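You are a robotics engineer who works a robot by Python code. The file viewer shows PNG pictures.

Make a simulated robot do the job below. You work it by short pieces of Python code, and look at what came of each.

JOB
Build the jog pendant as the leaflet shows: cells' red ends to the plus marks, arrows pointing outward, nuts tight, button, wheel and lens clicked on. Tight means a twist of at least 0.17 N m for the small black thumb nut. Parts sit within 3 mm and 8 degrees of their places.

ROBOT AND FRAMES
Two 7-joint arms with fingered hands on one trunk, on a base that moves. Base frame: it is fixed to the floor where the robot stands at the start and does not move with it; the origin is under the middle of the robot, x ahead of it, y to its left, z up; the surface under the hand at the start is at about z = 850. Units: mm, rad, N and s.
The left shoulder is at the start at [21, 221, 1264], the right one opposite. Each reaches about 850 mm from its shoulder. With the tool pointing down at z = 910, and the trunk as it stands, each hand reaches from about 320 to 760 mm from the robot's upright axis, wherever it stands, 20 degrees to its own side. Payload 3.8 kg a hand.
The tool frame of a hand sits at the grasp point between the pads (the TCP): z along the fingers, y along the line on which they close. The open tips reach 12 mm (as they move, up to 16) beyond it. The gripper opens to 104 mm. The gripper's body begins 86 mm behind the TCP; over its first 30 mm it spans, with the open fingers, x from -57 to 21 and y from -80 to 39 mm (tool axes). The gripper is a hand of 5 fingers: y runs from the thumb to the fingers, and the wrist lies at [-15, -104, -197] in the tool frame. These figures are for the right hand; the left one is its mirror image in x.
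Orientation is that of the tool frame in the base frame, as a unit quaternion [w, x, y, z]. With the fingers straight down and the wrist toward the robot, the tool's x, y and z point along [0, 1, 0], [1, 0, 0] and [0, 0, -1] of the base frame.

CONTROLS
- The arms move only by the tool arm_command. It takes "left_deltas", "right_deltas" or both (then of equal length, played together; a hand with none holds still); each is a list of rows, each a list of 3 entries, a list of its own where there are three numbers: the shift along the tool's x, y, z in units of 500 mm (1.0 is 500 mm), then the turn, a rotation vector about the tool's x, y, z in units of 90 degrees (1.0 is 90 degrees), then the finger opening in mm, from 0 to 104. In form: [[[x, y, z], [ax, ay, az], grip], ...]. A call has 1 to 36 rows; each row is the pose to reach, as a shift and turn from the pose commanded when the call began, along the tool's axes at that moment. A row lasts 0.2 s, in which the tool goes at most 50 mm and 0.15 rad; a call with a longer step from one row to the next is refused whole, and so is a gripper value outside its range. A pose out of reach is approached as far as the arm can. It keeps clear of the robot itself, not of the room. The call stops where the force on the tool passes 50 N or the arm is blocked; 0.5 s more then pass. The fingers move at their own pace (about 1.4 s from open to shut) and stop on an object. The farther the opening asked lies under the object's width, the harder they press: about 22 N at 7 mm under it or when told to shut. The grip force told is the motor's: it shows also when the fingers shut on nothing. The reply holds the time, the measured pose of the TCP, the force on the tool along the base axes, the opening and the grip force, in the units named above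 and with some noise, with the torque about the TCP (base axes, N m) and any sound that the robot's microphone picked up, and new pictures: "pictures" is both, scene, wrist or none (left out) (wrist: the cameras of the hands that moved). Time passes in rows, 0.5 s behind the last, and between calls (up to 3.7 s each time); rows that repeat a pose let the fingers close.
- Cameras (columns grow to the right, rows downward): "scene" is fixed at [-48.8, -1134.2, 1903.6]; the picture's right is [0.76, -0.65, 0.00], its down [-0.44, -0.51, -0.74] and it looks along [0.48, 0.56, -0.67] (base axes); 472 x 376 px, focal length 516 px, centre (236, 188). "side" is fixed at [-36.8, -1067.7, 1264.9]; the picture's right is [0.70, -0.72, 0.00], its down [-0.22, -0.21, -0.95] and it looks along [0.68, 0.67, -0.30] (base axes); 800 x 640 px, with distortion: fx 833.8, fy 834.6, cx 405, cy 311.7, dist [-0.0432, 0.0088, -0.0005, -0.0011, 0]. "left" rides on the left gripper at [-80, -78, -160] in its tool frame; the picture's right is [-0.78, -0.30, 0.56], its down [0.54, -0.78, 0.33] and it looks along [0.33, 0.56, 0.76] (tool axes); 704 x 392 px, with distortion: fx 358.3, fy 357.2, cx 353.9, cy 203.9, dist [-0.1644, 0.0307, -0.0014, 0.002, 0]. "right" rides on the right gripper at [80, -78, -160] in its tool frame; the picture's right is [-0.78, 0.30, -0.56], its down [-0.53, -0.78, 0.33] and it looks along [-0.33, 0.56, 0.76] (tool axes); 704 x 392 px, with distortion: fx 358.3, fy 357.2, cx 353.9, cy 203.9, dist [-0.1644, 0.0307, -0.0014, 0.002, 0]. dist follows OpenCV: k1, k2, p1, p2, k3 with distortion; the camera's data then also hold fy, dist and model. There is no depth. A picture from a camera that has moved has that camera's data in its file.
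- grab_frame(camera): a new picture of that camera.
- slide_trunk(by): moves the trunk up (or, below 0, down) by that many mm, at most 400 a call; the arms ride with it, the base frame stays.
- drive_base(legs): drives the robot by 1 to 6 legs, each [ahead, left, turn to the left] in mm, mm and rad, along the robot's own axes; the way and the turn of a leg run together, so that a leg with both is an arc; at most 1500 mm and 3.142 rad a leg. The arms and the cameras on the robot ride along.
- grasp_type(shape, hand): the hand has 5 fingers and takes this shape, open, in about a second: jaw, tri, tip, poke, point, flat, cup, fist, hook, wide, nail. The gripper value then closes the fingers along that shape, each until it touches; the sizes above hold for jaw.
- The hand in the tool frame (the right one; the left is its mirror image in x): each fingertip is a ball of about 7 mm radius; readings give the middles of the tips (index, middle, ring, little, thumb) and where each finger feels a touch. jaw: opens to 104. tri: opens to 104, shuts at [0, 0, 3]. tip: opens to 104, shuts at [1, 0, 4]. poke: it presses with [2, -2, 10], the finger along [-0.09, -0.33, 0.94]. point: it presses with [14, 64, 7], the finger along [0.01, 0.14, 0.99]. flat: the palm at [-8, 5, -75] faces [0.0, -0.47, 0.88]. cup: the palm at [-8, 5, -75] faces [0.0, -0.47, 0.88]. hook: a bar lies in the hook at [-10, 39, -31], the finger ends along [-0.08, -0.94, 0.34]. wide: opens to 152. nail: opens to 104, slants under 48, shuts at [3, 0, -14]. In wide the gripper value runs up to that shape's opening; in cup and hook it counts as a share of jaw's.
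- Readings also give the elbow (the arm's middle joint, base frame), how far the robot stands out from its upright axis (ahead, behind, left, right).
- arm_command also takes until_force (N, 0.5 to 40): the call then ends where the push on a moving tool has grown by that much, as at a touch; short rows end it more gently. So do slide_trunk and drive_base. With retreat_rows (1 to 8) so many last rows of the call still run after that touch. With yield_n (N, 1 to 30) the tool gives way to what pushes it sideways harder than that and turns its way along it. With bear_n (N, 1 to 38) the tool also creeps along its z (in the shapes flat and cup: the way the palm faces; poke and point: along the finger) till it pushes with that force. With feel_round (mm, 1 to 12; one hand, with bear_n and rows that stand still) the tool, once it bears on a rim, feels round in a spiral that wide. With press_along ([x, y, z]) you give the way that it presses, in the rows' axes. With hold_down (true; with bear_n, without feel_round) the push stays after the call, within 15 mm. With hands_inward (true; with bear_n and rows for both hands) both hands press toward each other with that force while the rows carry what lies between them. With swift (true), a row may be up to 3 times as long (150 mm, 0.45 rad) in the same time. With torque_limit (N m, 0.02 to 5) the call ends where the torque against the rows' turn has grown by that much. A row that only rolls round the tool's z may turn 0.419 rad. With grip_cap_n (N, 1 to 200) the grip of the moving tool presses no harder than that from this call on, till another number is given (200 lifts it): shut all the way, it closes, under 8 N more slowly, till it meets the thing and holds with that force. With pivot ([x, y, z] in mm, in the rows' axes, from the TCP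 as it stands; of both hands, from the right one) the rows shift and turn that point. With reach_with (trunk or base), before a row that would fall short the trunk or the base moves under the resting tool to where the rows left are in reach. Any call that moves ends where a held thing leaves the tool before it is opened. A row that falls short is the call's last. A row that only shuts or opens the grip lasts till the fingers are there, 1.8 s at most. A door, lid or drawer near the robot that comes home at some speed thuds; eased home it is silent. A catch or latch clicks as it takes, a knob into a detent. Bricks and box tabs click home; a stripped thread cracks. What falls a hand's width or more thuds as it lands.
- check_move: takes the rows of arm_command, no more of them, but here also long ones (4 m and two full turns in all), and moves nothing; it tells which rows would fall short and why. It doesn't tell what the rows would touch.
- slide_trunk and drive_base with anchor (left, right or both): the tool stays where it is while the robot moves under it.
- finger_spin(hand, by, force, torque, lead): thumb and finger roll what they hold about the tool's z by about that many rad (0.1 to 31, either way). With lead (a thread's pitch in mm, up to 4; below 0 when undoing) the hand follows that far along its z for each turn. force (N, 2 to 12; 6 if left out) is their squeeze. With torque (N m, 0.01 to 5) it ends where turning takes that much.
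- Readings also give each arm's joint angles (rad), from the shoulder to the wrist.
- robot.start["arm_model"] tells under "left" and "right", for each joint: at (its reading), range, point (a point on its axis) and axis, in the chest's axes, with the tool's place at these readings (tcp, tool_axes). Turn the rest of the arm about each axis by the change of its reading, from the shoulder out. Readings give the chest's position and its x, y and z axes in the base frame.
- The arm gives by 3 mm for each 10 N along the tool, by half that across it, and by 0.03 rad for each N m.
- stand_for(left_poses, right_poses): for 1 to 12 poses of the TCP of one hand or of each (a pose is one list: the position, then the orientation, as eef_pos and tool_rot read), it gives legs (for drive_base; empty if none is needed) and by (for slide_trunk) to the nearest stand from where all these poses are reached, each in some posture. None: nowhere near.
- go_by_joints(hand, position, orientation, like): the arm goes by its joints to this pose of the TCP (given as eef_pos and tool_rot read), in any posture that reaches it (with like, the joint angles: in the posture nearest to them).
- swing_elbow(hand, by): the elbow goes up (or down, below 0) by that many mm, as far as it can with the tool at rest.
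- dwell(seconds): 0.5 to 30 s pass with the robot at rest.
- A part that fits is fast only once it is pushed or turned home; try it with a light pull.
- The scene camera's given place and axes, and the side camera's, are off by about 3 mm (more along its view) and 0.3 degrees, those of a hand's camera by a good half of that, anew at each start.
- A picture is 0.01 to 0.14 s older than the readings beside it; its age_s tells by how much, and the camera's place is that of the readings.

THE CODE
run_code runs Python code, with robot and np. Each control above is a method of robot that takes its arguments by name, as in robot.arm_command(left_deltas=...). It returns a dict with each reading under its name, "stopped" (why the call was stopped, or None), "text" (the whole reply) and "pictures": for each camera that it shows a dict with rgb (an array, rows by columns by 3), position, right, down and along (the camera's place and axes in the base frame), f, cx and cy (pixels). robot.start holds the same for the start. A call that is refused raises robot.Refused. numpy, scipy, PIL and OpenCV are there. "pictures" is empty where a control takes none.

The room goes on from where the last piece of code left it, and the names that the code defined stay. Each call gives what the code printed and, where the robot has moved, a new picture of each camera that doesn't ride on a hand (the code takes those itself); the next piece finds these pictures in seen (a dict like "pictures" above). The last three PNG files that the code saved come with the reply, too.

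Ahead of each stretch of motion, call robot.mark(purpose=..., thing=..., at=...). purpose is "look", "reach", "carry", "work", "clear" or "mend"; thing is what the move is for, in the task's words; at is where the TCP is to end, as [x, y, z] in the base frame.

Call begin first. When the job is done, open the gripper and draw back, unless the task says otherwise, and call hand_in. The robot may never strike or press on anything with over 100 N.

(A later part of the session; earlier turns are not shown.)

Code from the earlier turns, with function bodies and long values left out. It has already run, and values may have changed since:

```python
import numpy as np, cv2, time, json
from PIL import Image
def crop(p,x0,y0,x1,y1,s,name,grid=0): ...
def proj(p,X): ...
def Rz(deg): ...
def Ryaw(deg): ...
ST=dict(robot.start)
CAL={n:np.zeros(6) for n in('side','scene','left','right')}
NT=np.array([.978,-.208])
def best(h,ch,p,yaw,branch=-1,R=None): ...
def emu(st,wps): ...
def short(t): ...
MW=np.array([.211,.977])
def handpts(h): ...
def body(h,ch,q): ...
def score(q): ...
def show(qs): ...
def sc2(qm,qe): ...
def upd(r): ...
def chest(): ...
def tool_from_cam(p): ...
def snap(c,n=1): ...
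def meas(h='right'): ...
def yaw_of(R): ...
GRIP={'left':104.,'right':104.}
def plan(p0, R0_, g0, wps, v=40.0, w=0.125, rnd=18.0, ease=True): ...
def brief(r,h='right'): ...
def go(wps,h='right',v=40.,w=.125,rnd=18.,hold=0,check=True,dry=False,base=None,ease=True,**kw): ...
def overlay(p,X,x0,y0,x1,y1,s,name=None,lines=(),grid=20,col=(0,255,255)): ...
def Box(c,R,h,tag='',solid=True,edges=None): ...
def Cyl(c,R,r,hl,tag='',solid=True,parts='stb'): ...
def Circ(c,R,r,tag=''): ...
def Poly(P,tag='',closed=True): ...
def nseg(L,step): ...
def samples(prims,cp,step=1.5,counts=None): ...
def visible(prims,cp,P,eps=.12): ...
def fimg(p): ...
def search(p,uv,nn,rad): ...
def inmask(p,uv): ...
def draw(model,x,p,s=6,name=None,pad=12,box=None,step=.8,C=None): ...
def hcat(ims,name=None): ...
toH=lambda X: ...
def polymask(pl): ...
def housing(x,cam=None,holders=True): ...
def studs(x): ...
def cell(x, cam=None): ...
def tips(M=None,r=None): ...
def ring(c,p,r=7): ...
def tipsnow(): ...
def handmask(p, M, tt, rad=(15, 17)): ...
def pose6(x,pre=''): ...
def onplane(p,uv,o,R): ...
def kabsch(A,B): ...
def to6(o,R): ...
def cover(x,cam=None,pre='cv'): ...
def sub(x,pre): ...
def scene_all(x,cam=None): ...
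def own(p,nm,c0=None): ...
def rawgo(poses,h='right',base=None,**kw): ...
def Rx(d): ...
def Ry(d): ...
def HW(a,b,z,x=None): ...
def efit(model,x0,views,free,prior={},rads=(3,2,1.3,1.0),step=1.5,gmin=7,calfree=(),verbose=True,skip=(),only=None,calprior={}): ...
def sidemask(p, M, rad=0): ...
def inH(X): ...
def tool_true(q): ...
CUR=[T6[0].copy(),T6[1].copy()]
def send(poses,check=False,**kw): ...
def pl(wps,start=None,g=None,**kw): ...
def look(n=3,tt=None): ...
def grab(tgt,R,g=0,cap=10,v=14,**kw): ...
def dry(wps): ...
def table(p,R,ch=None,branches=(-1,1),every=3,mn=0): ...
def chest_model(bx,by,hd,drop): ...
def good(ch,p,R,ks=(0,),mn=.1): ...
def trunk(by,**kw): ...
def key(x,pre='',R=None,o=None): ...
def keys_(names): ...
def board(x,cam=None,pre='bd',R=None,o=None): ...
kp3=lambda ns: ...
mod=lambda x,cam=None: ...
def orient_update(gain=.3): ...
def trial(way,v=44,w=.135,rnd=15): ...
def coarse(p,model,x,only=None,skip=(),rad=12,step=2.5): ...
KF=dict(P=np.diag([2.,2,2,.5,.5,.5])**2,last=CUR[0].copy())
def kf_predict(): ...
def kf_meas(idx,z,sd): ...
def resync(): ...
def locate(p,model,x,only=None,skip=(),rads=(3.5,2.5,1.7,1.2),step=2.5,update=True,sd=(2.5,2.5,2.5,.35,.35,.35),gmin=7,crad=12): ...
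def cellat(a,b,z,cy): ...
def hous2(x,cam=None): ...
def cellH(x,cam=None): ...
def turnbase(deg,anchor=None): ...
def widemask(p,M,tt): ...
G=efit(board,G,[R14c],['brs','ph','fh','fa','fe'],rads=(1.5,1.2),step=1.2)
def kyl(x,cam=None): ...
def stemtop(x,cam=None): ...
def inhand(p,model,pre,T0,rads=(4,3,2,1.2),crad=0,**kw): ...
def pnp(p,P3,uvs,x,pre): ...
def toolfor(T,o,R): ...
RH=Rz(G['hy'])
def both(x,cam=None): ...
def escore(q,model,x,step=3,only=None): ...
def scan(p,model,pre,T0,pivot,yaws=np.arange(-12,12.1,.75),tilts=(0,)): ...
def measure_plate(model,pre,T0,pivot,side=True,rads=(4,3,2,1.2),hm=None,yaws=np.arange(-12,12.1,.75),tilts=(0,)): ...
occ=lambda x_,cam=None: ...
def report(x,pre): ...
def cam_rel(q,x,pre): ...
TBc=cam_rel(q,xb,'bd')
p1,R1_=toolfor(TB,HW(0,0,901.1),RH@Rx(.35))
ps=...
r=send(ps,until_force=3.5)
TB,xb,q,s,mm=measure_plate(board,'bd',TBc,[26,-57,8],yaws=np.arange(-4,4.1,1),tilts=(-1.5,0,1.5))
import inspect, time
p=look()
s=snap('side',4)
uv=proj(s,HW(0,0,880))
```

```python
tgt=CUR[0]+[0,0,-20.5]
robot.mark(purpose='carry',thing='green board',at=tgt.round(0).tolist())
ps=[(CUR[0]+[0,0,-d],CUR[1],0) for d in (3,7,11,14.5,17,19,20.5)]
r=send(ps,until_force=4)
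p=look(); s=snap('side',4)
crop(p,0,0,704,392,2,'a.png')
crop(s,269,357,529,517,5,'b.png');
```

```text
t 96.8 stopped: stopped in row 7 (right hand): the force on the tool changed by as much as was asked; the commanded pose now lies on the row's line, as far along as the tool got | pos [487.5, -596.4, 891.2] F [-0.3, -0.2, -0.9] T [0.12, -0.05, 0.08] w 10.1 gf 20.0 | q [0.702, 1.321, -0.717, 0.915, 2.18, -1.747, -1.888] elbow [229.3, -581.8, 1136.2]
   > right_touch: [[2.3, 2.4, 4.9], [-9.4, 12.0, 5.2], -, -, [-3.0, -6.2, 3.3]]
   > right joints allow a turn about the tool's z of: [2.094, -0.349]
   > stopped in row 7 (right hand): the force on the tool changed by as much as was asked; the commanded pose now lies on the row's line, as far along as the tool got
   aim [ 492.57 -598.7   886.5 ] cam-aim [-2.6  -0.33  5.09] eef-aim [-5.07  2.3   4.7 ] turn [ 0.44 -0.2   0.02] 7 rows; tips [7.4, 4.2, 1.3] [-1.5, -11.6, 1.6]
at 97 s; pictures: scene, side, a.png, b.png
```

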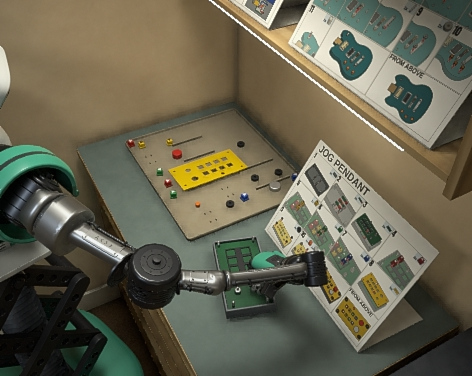

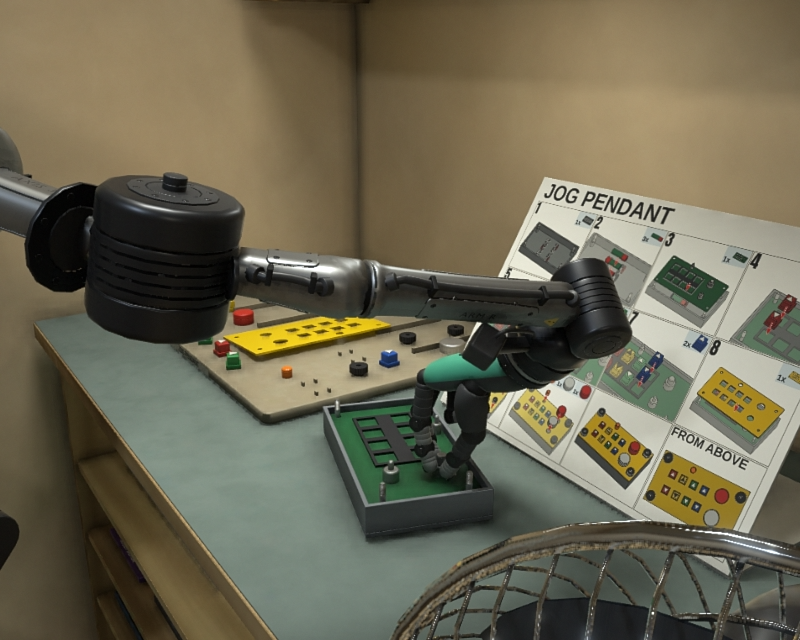

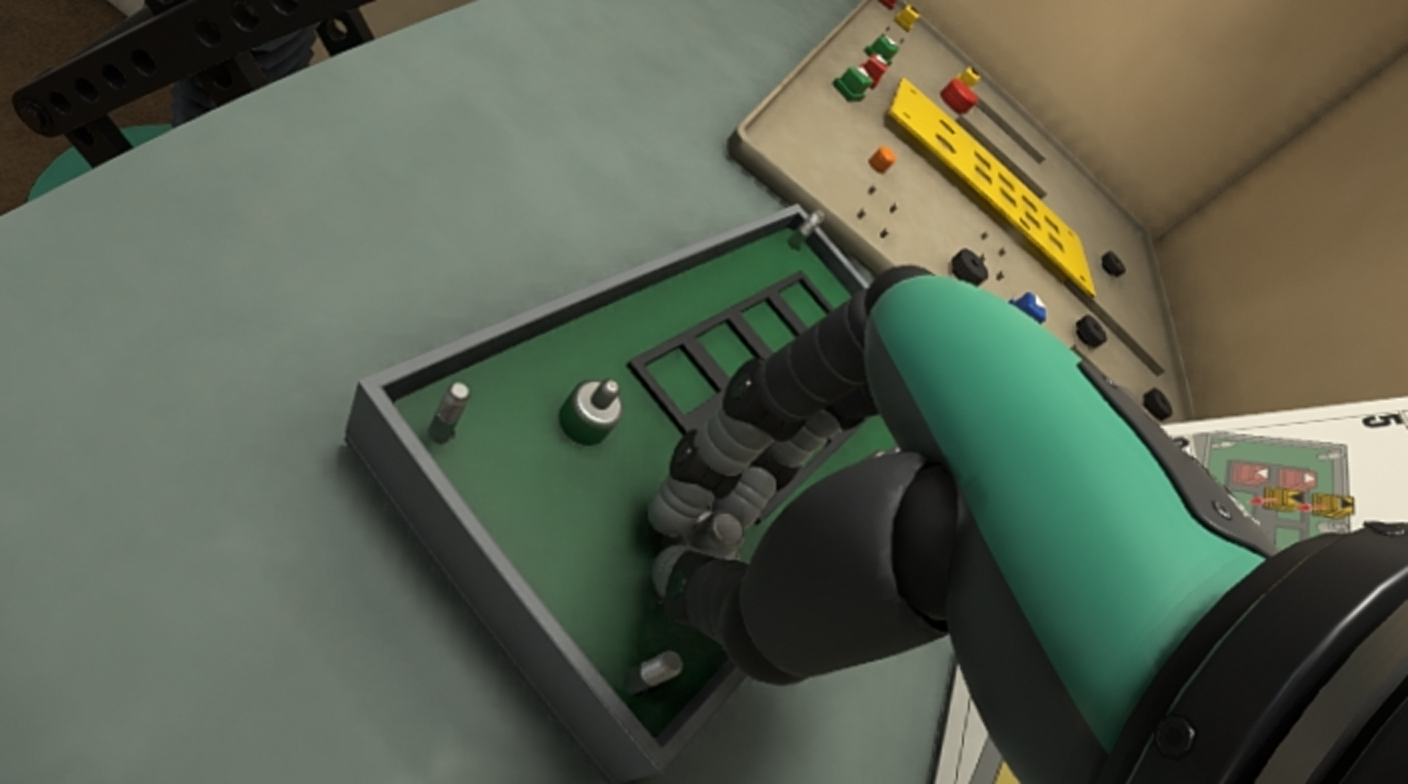

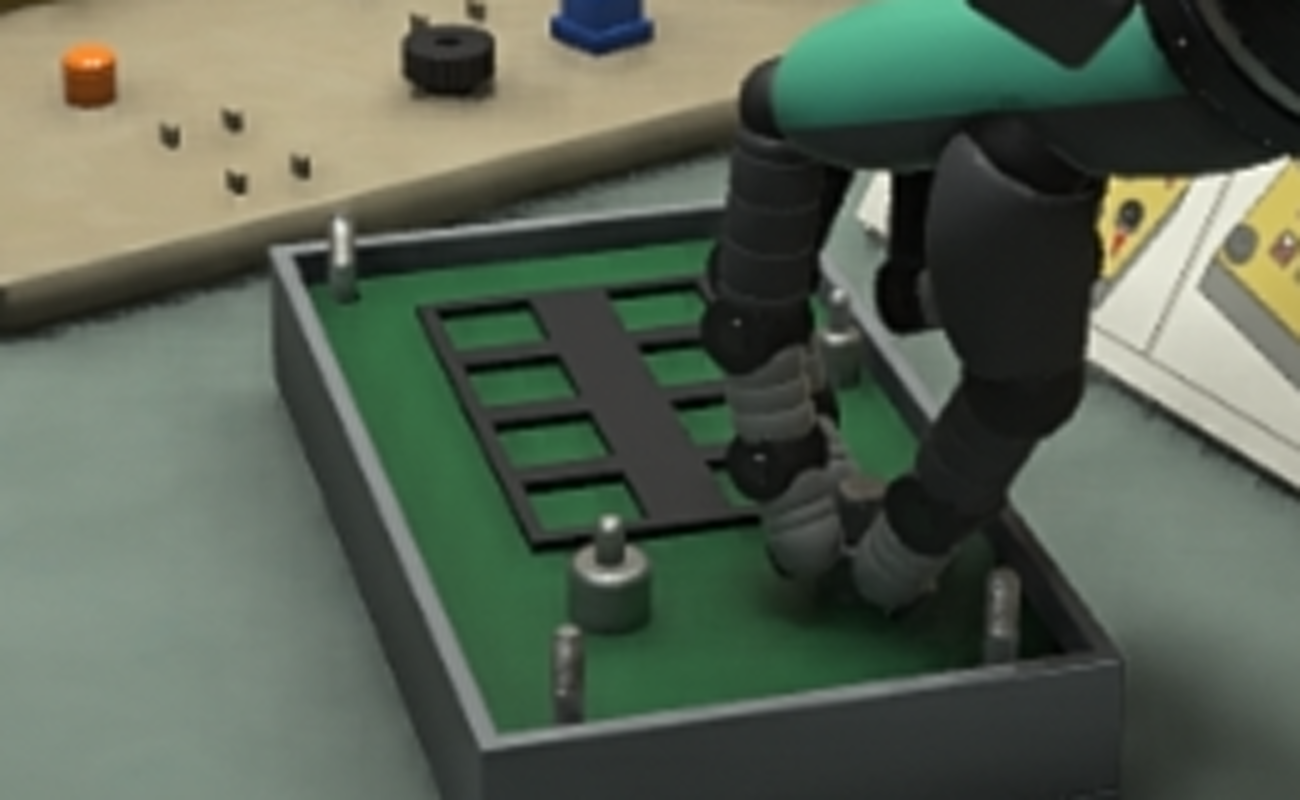

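```python
x=dict(G); x.update(bdx=G['hx'],bdy=G['hyy'],bdz=877.3,bdyaw=G['hy'],bdrx=0,bdry=0)
hm=lambda x,cam=None:housing(x,holders=False)
mm=lambda x,cam=None:board(x)+hm(x)
s['mask']=sidemask(s,CUR)
x1=efit(mm,x,[s],['bdz','bdrx','bdry'],rads=(3,2,1.2),step=1.5,only=('frame1','pocket1','stem','pin'))
x2=efit(mm,x,[s],['hx','hyy','hy'],rads=(2,1.2),step=1.5,skip=('frame1','pocket1','stem','pin','frame0','pocket0','board','bhole'))
draw(mm,x1,s,s=5,name='b.png',box=[300,380,520,545]);
```

```text
bdz=877.24(0.07) bdrx=0.06(0.07) bdry=0.03(0.18) [side n=475 e=0.38]
hx=503.85(0.09) hyy=-532.62(0.09) hy=-30.79(0.04) [side n=354 e=0.13]
at 97 s; pictures: b.png
```

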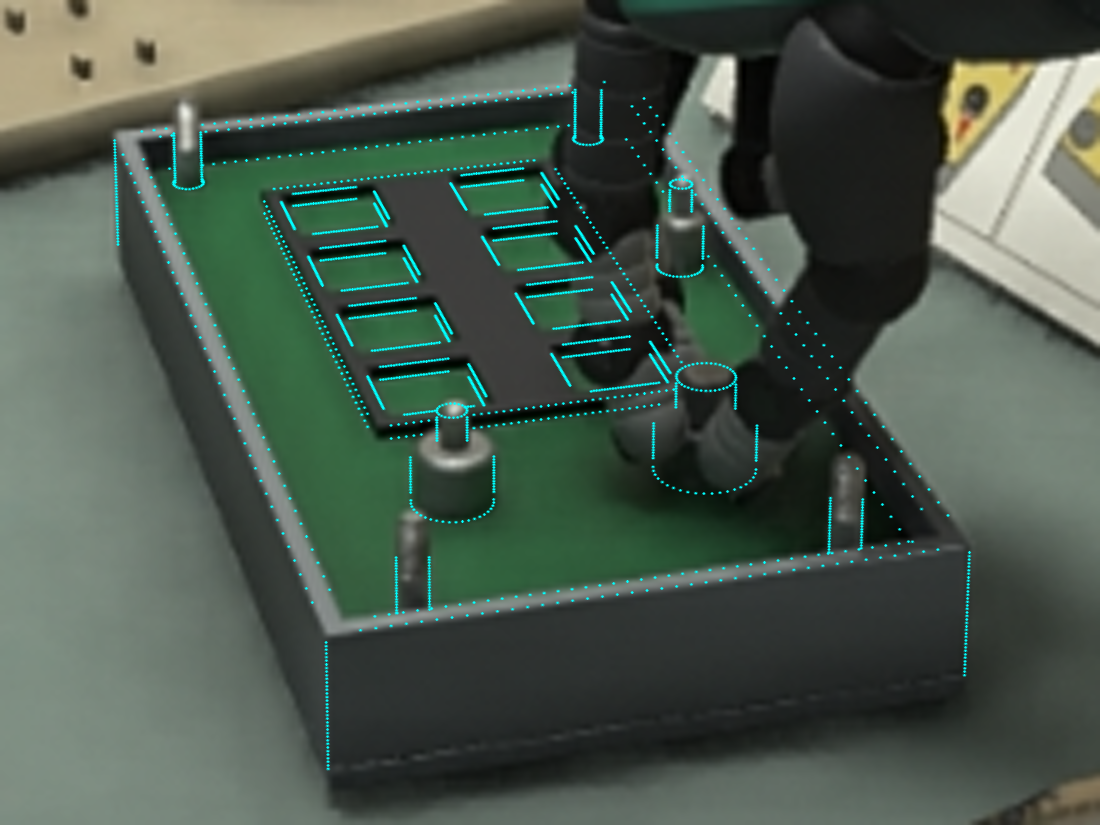

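```python
G.update(bdx=G['hx'],bdy=G['hyy'],bdz=877.24,bdyaw=G['hy'],bdrx=0.,bdry=0.,bT=2.5)
CUR[0]=np.array([492.57,-598.7,CUR[0][2]]); KF['last']=CUR[0].copy()
P0=CUR[0].copy(); R0=CUR[1].copy(); ey=R0[:,1].copy(); ey[2]=0
print('wall',MW,MW@[587.5,118.2,0][:len(MW)], 'NT',NT)
ps=[(P0,R0,16),(P0+1.5*ey,R0,20),(P0+3*ey+[0,0,4],R0,24),(P0+4*ey+[0,0,14],R0,26)]
ps+=pl([(P0+4*ey+[0,0,35],R0,30),([505,-560,950],88,40)],start=(ps[-1][0],R0),g=26,v=30)
print(dry([(p,R) for p,R,g in ps]))
more=pl([([540,-300,955],86,32),([583,95,925],84,32),([587.5,118,905],84,32)],start=(np.array([505,-560,950.]),Ryaw(88)),g=40)
print(len(ps),len(more),dry([(p,R) for p,R,g in (ps+more)[:36]]))
table(np.array([587.5,118.2,874]),Ryaw(84))
```

```text
wall [0.21 0.98] 239.44389999999999 NT [ 0.98 -0.21]
every row is in reach
8 19 every row is in reach
 br -1 sw 0 m 0.02 [ 0.85 -0.38 -0.37  0.97  0.48 -1.37 -0.84] elbow [ 326. -176. 1023.]
 br -1 sw 12 m 0.12 [ 0.9  -0.28 -0.53  0.97  0.65 -1.32 -0.76] elbow [ 340. -195. 1026.]
 br -1 sw 24 m 0.20 [ 0.96 -0.2  -0.7   0.97  0.82 -1.26 -0.69] elbow [ 355. -214. 1033.]
 br -1 sw 36 m 0.27 [ 1.04 -0.13 -0.87  0.97  0.98 -1.19 -0.63] elbow [ 370. -229. 1045.]
 br -1 sw 48 m 0.33 [ 1.12 -0.07 -1.05  0.97  1.15 -1.11 -0.58] elbow [ 384. -242. 1061.]
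 br -1 sw 60 m 0.38 [ 1.21 -0.02 -1.22  0.97  1.32 -1.02 -0.54] elbow [ 396. -252. 1081.]
 br -1 sw 72 m 0.40 [ 1.31  0.   -1.41  0.97  1.5  -0.93 -0.53] elbow [ 406. -257. 1103.]
 br -1 sw 84 m 0.41 [ 1.42  0.01 -1.59  0.97  1.69 -0.83 -0.53] elbow [ 413. -258. 1127.]
 br -1 sw 96 m 0.40 [ 1.52 -0.   -1.77  0.97  1.9  -0.74 -0.56] elbow [ 417. -255. 1151.]
 br -1 sw 108 m 0.37 [ 1.62 -0.03 -1.95  0.97  2.14 -0.66 -0.62] elbow [ 419. -248. 1174.]
 br -1 sw 120 m 0.32 [ 1.71 -0.08 -2.13  0.97  2.41 -0.59 -0.72] elbow [ 417. -237. 1196.]
 br -1 sw 132 m 0.15 [ 1.79 -0.14 -2.3   0.97  2.72 -0.54 -0.87] elbow [ 412. -222. 1216.]
 br 1 sw 0 m 0.02 [ 0.85 -0.38 -0.37  0.97 -2.66  1.37  2.3 ] elbow [ 326. -176. 1023.]
 br 1 sw 12 m 0.12 [ 0.9  -0.28 -0.53  0.97 -2.49  1.32  2.38] elbow [ 340. -195. 1026.]
 br 1 sw 24 m 0.20 [ 0.96 -0.2  -0.7   0.97 -2.32  1.26  2.45] elbow [ 355. -214. 1033.]
 br 1 sw 36 m 0.27 [ 1.04 -0.13 -0.87  0.97 -2.16  1.19  2.51] elbow [ 370. -229. 1045.]
 br 1 sw 48 m 0.33 [ 1.12 -0.07 -1.05  0.97 -1.99  1.11  2.56] elbow [ 384. -242. 1061.]
 br 1 sw 60 m 0.38 [ 1.21 -0.02 -1.22  0.97 -1.82  1.02  2.6 ] elbow [ 396. -252. 1081.]
 br 1 sw 72 m 0.39 [ 1.31  0.   -1.41  0.97 -1.64  0.93  2.61] elbow [ 406. -257. 1103.]
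 br 1 sw 84 m 0.39 [ 1.42  0.01 -1.59  0.97 -1.45  0.83  2.61] elbow [ 413. -258. 1127.]
 br 1 sw 96 m 0.40 [ 1.52 -0.   -1.77  0.97 -1.24  0.74  2.58] elbow [ 417. -255. 1151.]
 br 1 sw 108 m 0.37 [ 1.62 -0.03 -1.95  0.97 -1.01  0.66  2.52] elbow [ 419. -248. 1174.]
 br 1 sw 120 m 0.32 [ 1.71 -0.08 -2.13  0.97 -0.74  0.59  2.42] elbow [ 417. -237. 1196.]
 br 1 sw 132 m 0.26 [ 1.79 -0.14 -2.3   0.97 -0.43  0.54  2.27] elbow [ 412. -222. 1216.]
 br 1 sw 144 m 0.09 [ 1.87 -0.22 -2.47  0.97 -0.08  0.52  2.1 ] elbow [ 404. -205. 1232.]
at 97 s; pictures: scene, side
```

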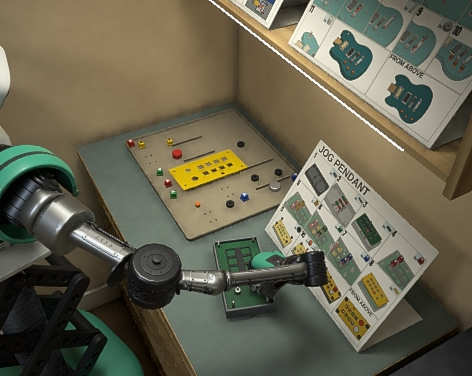

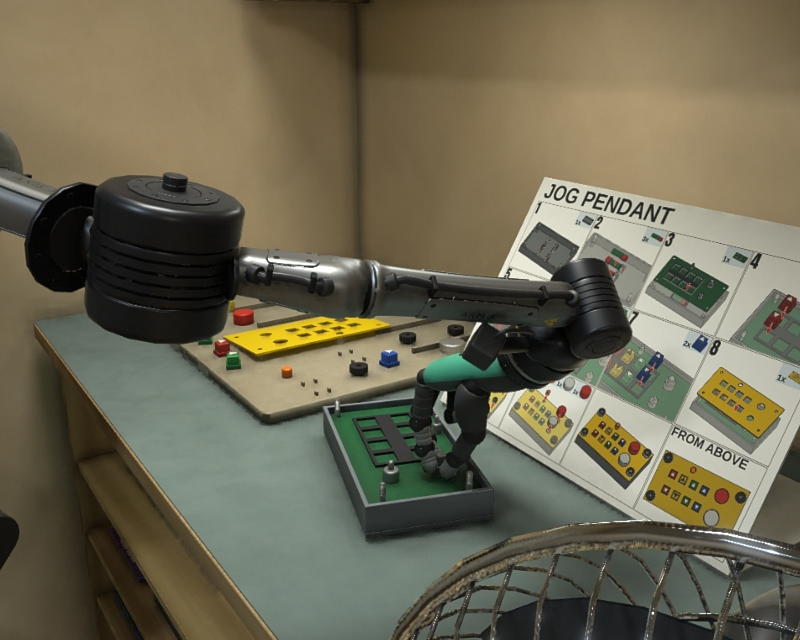

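```python
robot.mark(purpose='clear',thing='green board',at=[505,-560,950])
r=send(ps)
robot.mark(purpose='reach',thing='red key',at=[587,118,903])
r=upd(robot.grasp_type(shape='tip',hand='right')); GRIP['right']=104; brief(r)
ps=pl([([540,-300,955],86,50),([580,85,935],84,28),([587.5,118,903],84,28)])
r=send(ps,check=True); resync()
p=look(); s=snap('side',4)
crop(p,0,0,704,392,2,'a.png')
crop(s,269,357,529,547,5,'b.png');
```

```text
t 99.3 stopped: None | pos [502.1, -560.2, 949.3] F [-0.4, 0.3, 0.2] T [-0.03, -0.03, -0.03] w 38.3 gf 0.0 | q [0.632, 1.567, -0.682, 1.367, 2.241, -1.501, -1.709] elbow [190.2, -599.1, 1188.5]
   > right joints allow a turn about the tool's z of: [1.745, -1.571]
   aim [ 505. -560.  950.] cam-aim [-3.06  0.55  1.2 ] eef-aim [-2.9 -0.2 -0.7] turn [-0.03  0.04 -0.15] 8 rows; tips [7.3, 27.1, 3.9] [0.4, -27.9, 3.0]
t 100.2 stopped: None | pos [501.8, -560.2, 949.1] F [0.6, -0.2, -0.1] T [-0.03, -0.01, 0.02] w 101.8 gf 0.1 | q [0.63, 1.566, -0.682, 1.365, 2.243, -1.501, -1.71] elbow [190.2, -599.1, 1188.5]
t 104.5 stopped: None | pos [586.7, 119.7, 904.3] F [0.1, 0.1, 0.6] T [-0.01, 0.02, 0.03] w 26.2 gf 0.1 | q [1.197, -0.031, -1.108, 1.035, 1.225, -1.121, -0.508] elbow [395.7, -252.1, 1077.6]
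   > right joints allow a turn about the tool's z of: [1.92, -0.524]
   aim [587.5 118.  903. ] cam-aim [0.31 2.06 1.5 ] eef-aim [-0.8  1.7  1.3] turn [ 0.06 -0.15  0.03] 19 rows; tips [-0.5, 21.0, 3.0] [0.2, -21.9, 3.2]
at 105 s; pictures: scene, side, a.png, b.png
```

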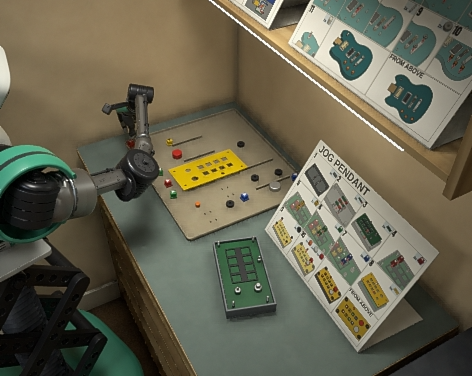

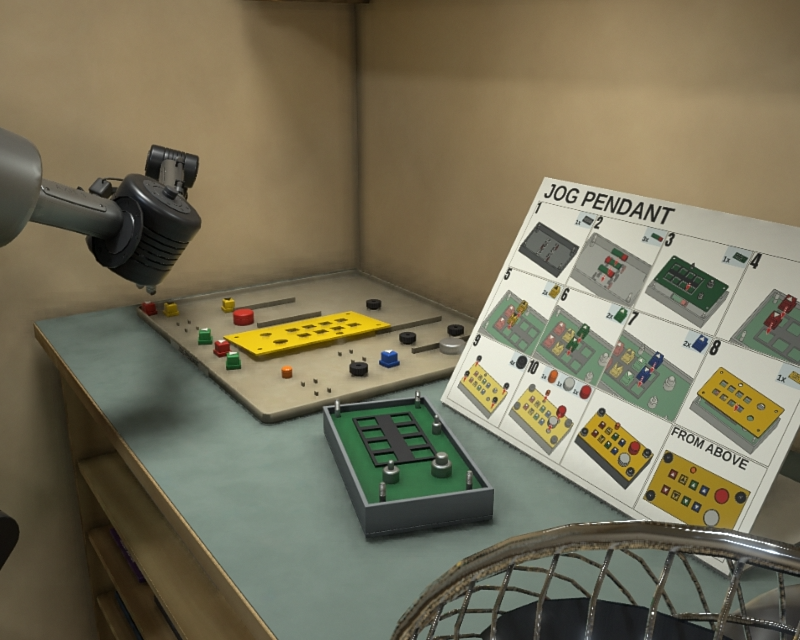

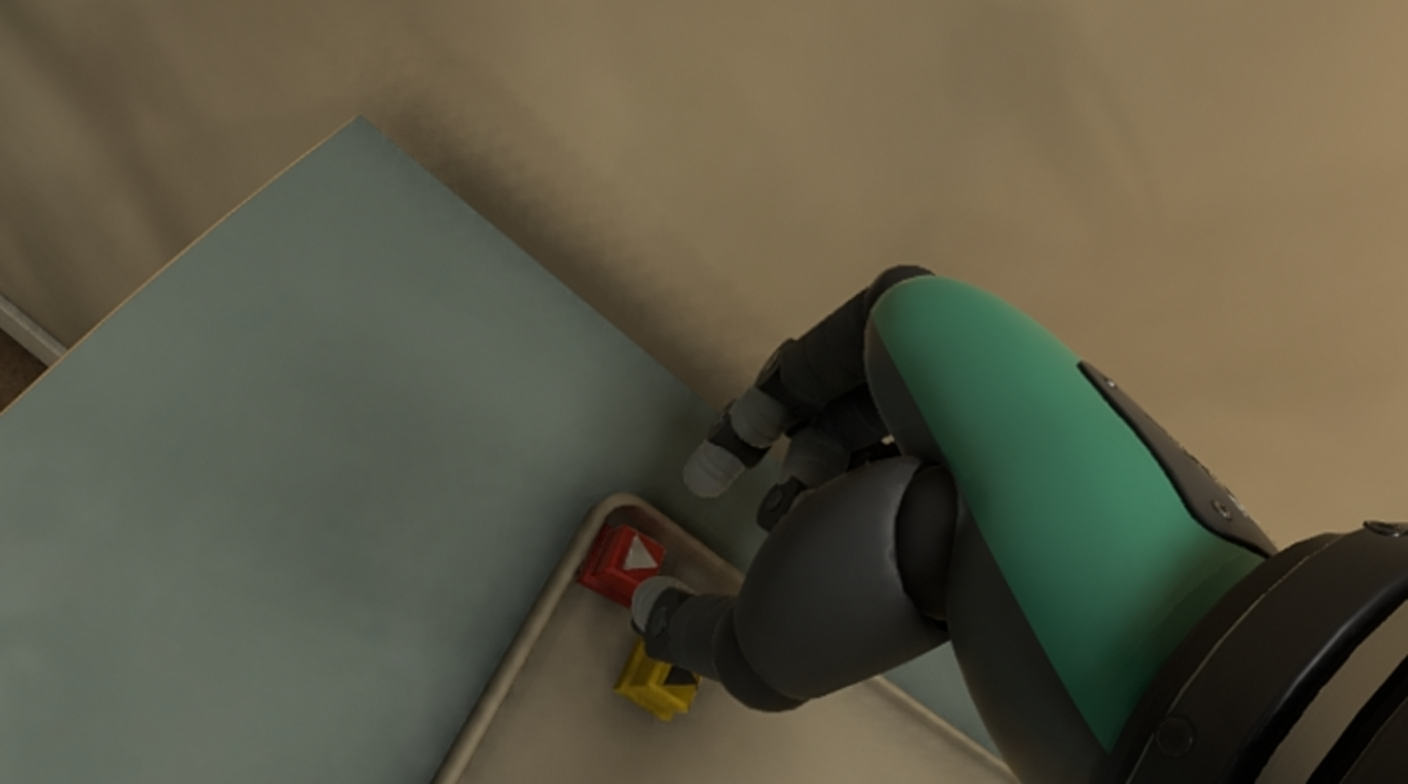

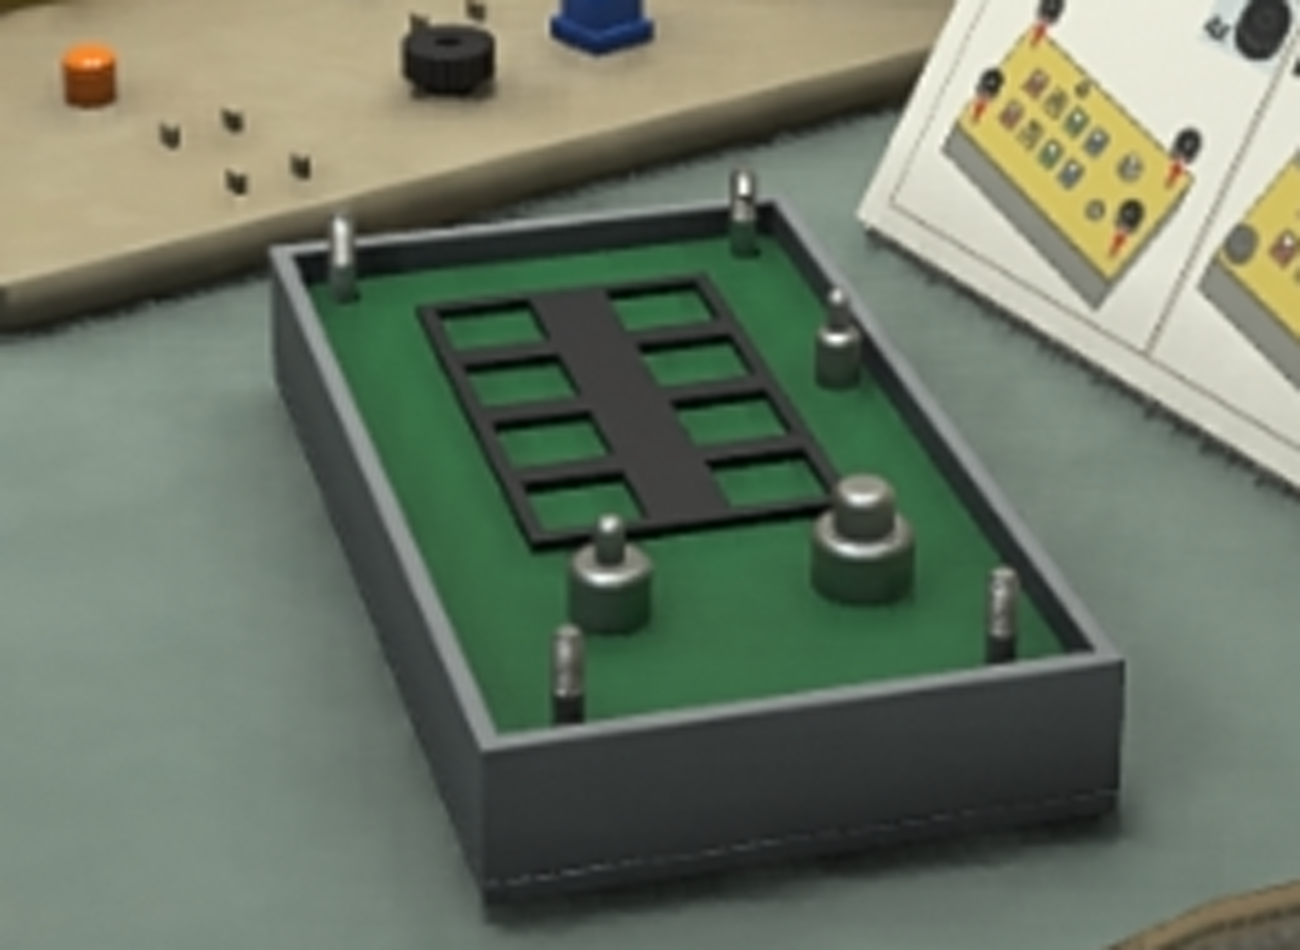

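```python
p=look(8); s=snap('side',12)
pR1=p; sFree=s
def boost(im,g=2.0): return np.clip((im/255.)**0.75*255*g,0,255).astype(np.uint8)
a=boost(crop(p,275,235,375,375,7,'tmp_.jpg',10),1.6)
b=boost(draw(keys_(['kR1','kY1']),G,p,s=7,box=[275,235,375,375]),1.6)
hcat([a,b],'a.png')
ims=[]
for k in ['kG2','kR2','kG1','kB1','kY1','kR1']:
    uv=proj(s,np.array([G[k+'x'],G[k+'y'],866.])).astype(int); bx=[uv[0]-14,uv[1]-14,uv[0]+14,uv[1]+14]
    ims.append(np.vstack([boost(crop(s,*bx,10,'tmp_.jpg'),1.2),draw(keys_([k]),G,s,s=10,box=bx)]))
hcat(ims,'b.png');
```

```text
at 105 s; pictures: a.png, b.png
```

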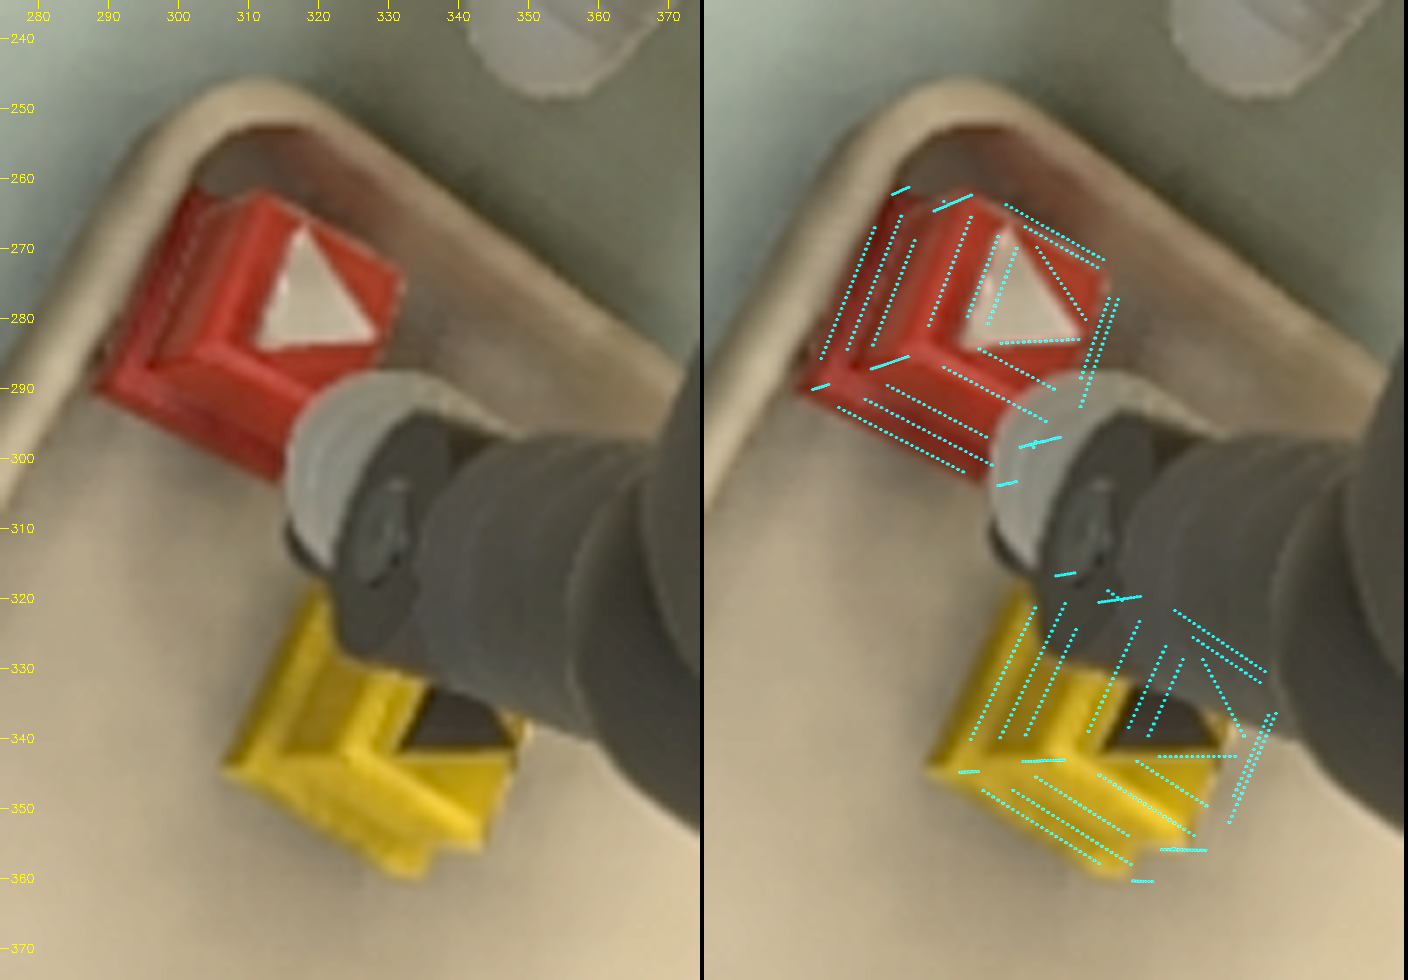

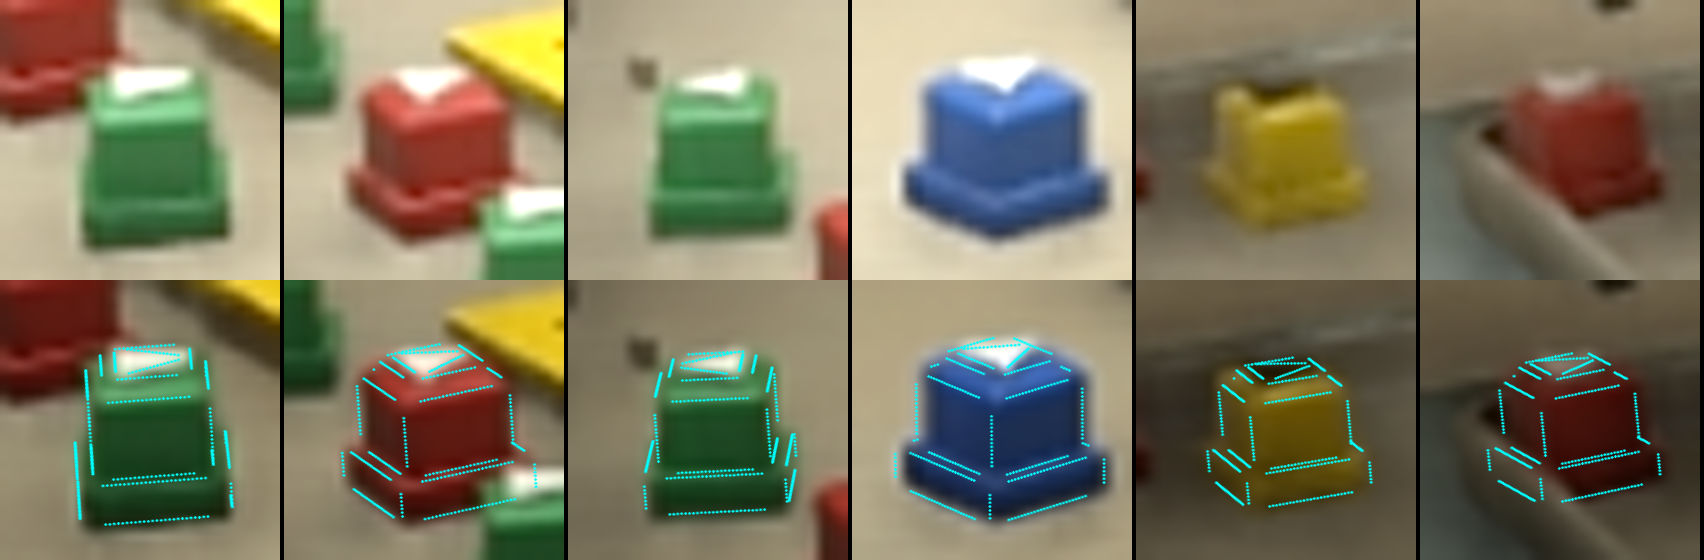

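```python
def rbox(o,R,w,z0,z1,r,tag,bottom=False):
    W=lambda a,b,z:o+R@np.array([a,b,z],float); zc,hh=(z0+z1)/2,(z1-z0)/2; pr=[]
    rb=r if bottom else 0
    pr+=[Box(W(0,0,zc),R,[w-r,w-r,hh],edges=''),Box(W(0,0,(z0+rb+z1-r)/2),R,[w,w-r,(z1-r-z0-rb)/2],edges=''),Box(W(0,0,(z0+rb+z1-r)/2),R,[w-r,w,(z1-r-z0-rb)/2],edges='')]
    Ra=R[:,[1,2,0]]; Rb=R[:,[2,0,1]]
    for s in(-1,1):
        for z in([z1-r,z0+r] if bottom else [z1-r]):
            pr+=[Cyl(W(0,s*(w-r),z),Ra,r,w-r,tag,parts='s'),Cyl(W(s*(w-r),0,z),Rb,r,w-r,tag,parts='s')]
        for k in(-1,1): pr.append(Cyl(W(s*(w-r),k*(w-r),(z0+rb+z1-r)/2),R,r,(z1-r-z0-rb)/2,tag,parts='s'))
    return pr
def key(x,pre='',R=None,o=None):
    if R is None: R=Rz(x[pre+'a']); o=np.array([x[pre+'x'],x[pre+'y'],x['kz']])
    W=lambda a,b,z:o+R@np.array([a,b,z])
    return rbox(o,R,x['kf'],0,x['kfh'],x['kfr'],'flange',True)+rbox(o,R,x['kw'],x['kfh']-1,x['kh'],x['kr'],'body')+[Poly([W(x['ta'],0,x['kh']+x['tz']),W(-x['tb'],x['tw'],x['kh']+x['tz']),W(-x['tb'],-x['tw'],x['kh']+x['tz'])],'arrow')]
x=dict(G); x.update(kfr=.8,kr=1.6,tz=.3,kh=18.5,kz=856.5,kfh=5.)
names=['kR1','kY1','kR2','kG1','kG2','kB1']
m=keys_(names)
q=own(pR1,'vR1',np.zeros(6)); s=sFree
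x,C=efit(m,x,[s,q],[k+c for k in names for c in 'xya'],calfree=('vR1',),calprior={'vR1':(np.zeros(6),[2,2,2,.3,.3,.3])},rads=(3,2,1.3),step=1,gmin=5,prior={k+'a':4 for k in names})
CAL['vR1']=C['vR1']
x,C=efit(m,x,[s,q],[k+c for k in names for c in 'xya']+['kf','kfh','kw','kh','kr','ta','tb','tw','kz'],calfree=('vR1',),calprior={'vR1':(np.zeros(6),[2,2,2,.3,.3,.3])},rads=(2,1.3,1),step=1,gmin=5,prior=dict({k+'a':4 for k in names},kr=.5,kz=.7))
CAL['vR1']=C['vR1']
b=boost(draw(keys_(['kR1','kY1']),x,q,s=7,box=[275,235,375,375]),1.6); Image.fromarray(b).save('a.png')
ims=[]
for k in ['kG2','kR2','kG1','kB1','kY1','kR1']:
    uv=proj(s,np.array([G[k+'x'],G[k+'y'],866.])).astype(int); bx=[uv[0]-14,uv[1]-14,uv[0]+14,uv[1]+14]
    ims.append(boost(draw(keys_([k]),x,s,s=10,box=bx),1.2))
hcat(ims,'b.png');
```

```text
kR1x=587.20(0.38) kR1y=118.01(0.53) kR1a=-4.69(0.93) kY1x=611.80(0.36) kY1y=89.16(0.52) kY1a=-12.37(1.17) kR2x=566.84(0.32) kR2y=-122.60(0.45) kR2a=-8.58(2.54) kG1x=576.98(0.33) kG1y=-63.57(0.46) kG1a=143.83(1.60) kG2x=548.92(0.28) kG2y=-174.40(0.39) kG2a=-34.39(1.28) kB1x=700.91(0.34) kB1y=-318.85(0.35) kB1a=-4.42(3.08) [side n=1116 e=0.27] [vR1 n=225 e=0.26]
   cal vR1 [0.34 0.75 2.23 0.   0.13 0.04] sd [0.97 0.95 0.98 0.24 0.25 0.27]
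kR1x=586.28(0.84) kR1y=118.21(1.58) kR1a=-4.78(0.86) kY1x=611.33(0.88) kY1y=88.88(1.50) kY1a=-11.59(1.11) kR2x=566.79(0.85) kR2y=-122.54(1.30) kR2a=-8.84(2.10) kG1x=577.23(0.86) kG1y=-63.18(1.39) kG1a=144.33(1.58) kG2x=548.96(0.80) kG2y=-174.45(1.22) kG2a=-34.73(1.21) kB1x=701.20(1.02) kB1y=-318.36(1.02) kB1a=-4.43(3.03) kf=9.85(0.11) kfh=4.89(0.20) kw=7.97(0.07) kh=19.91(0.17) kr=1.40(0.19) ta=6.58(0.43) tb=4.41(0.15) tw=6.09(0.25) kz=856.25(0.53) [side n=1132 e=0.19] [vR1 n=230 e=0.19]
   cal vR1 [ 0.67 -0.76 -1.78  0.01  0.09  0.07] sd [1.13 1.18 1.48 0.25 0.26 0.27]
at 105 s; pictures: a.png, b.png
```

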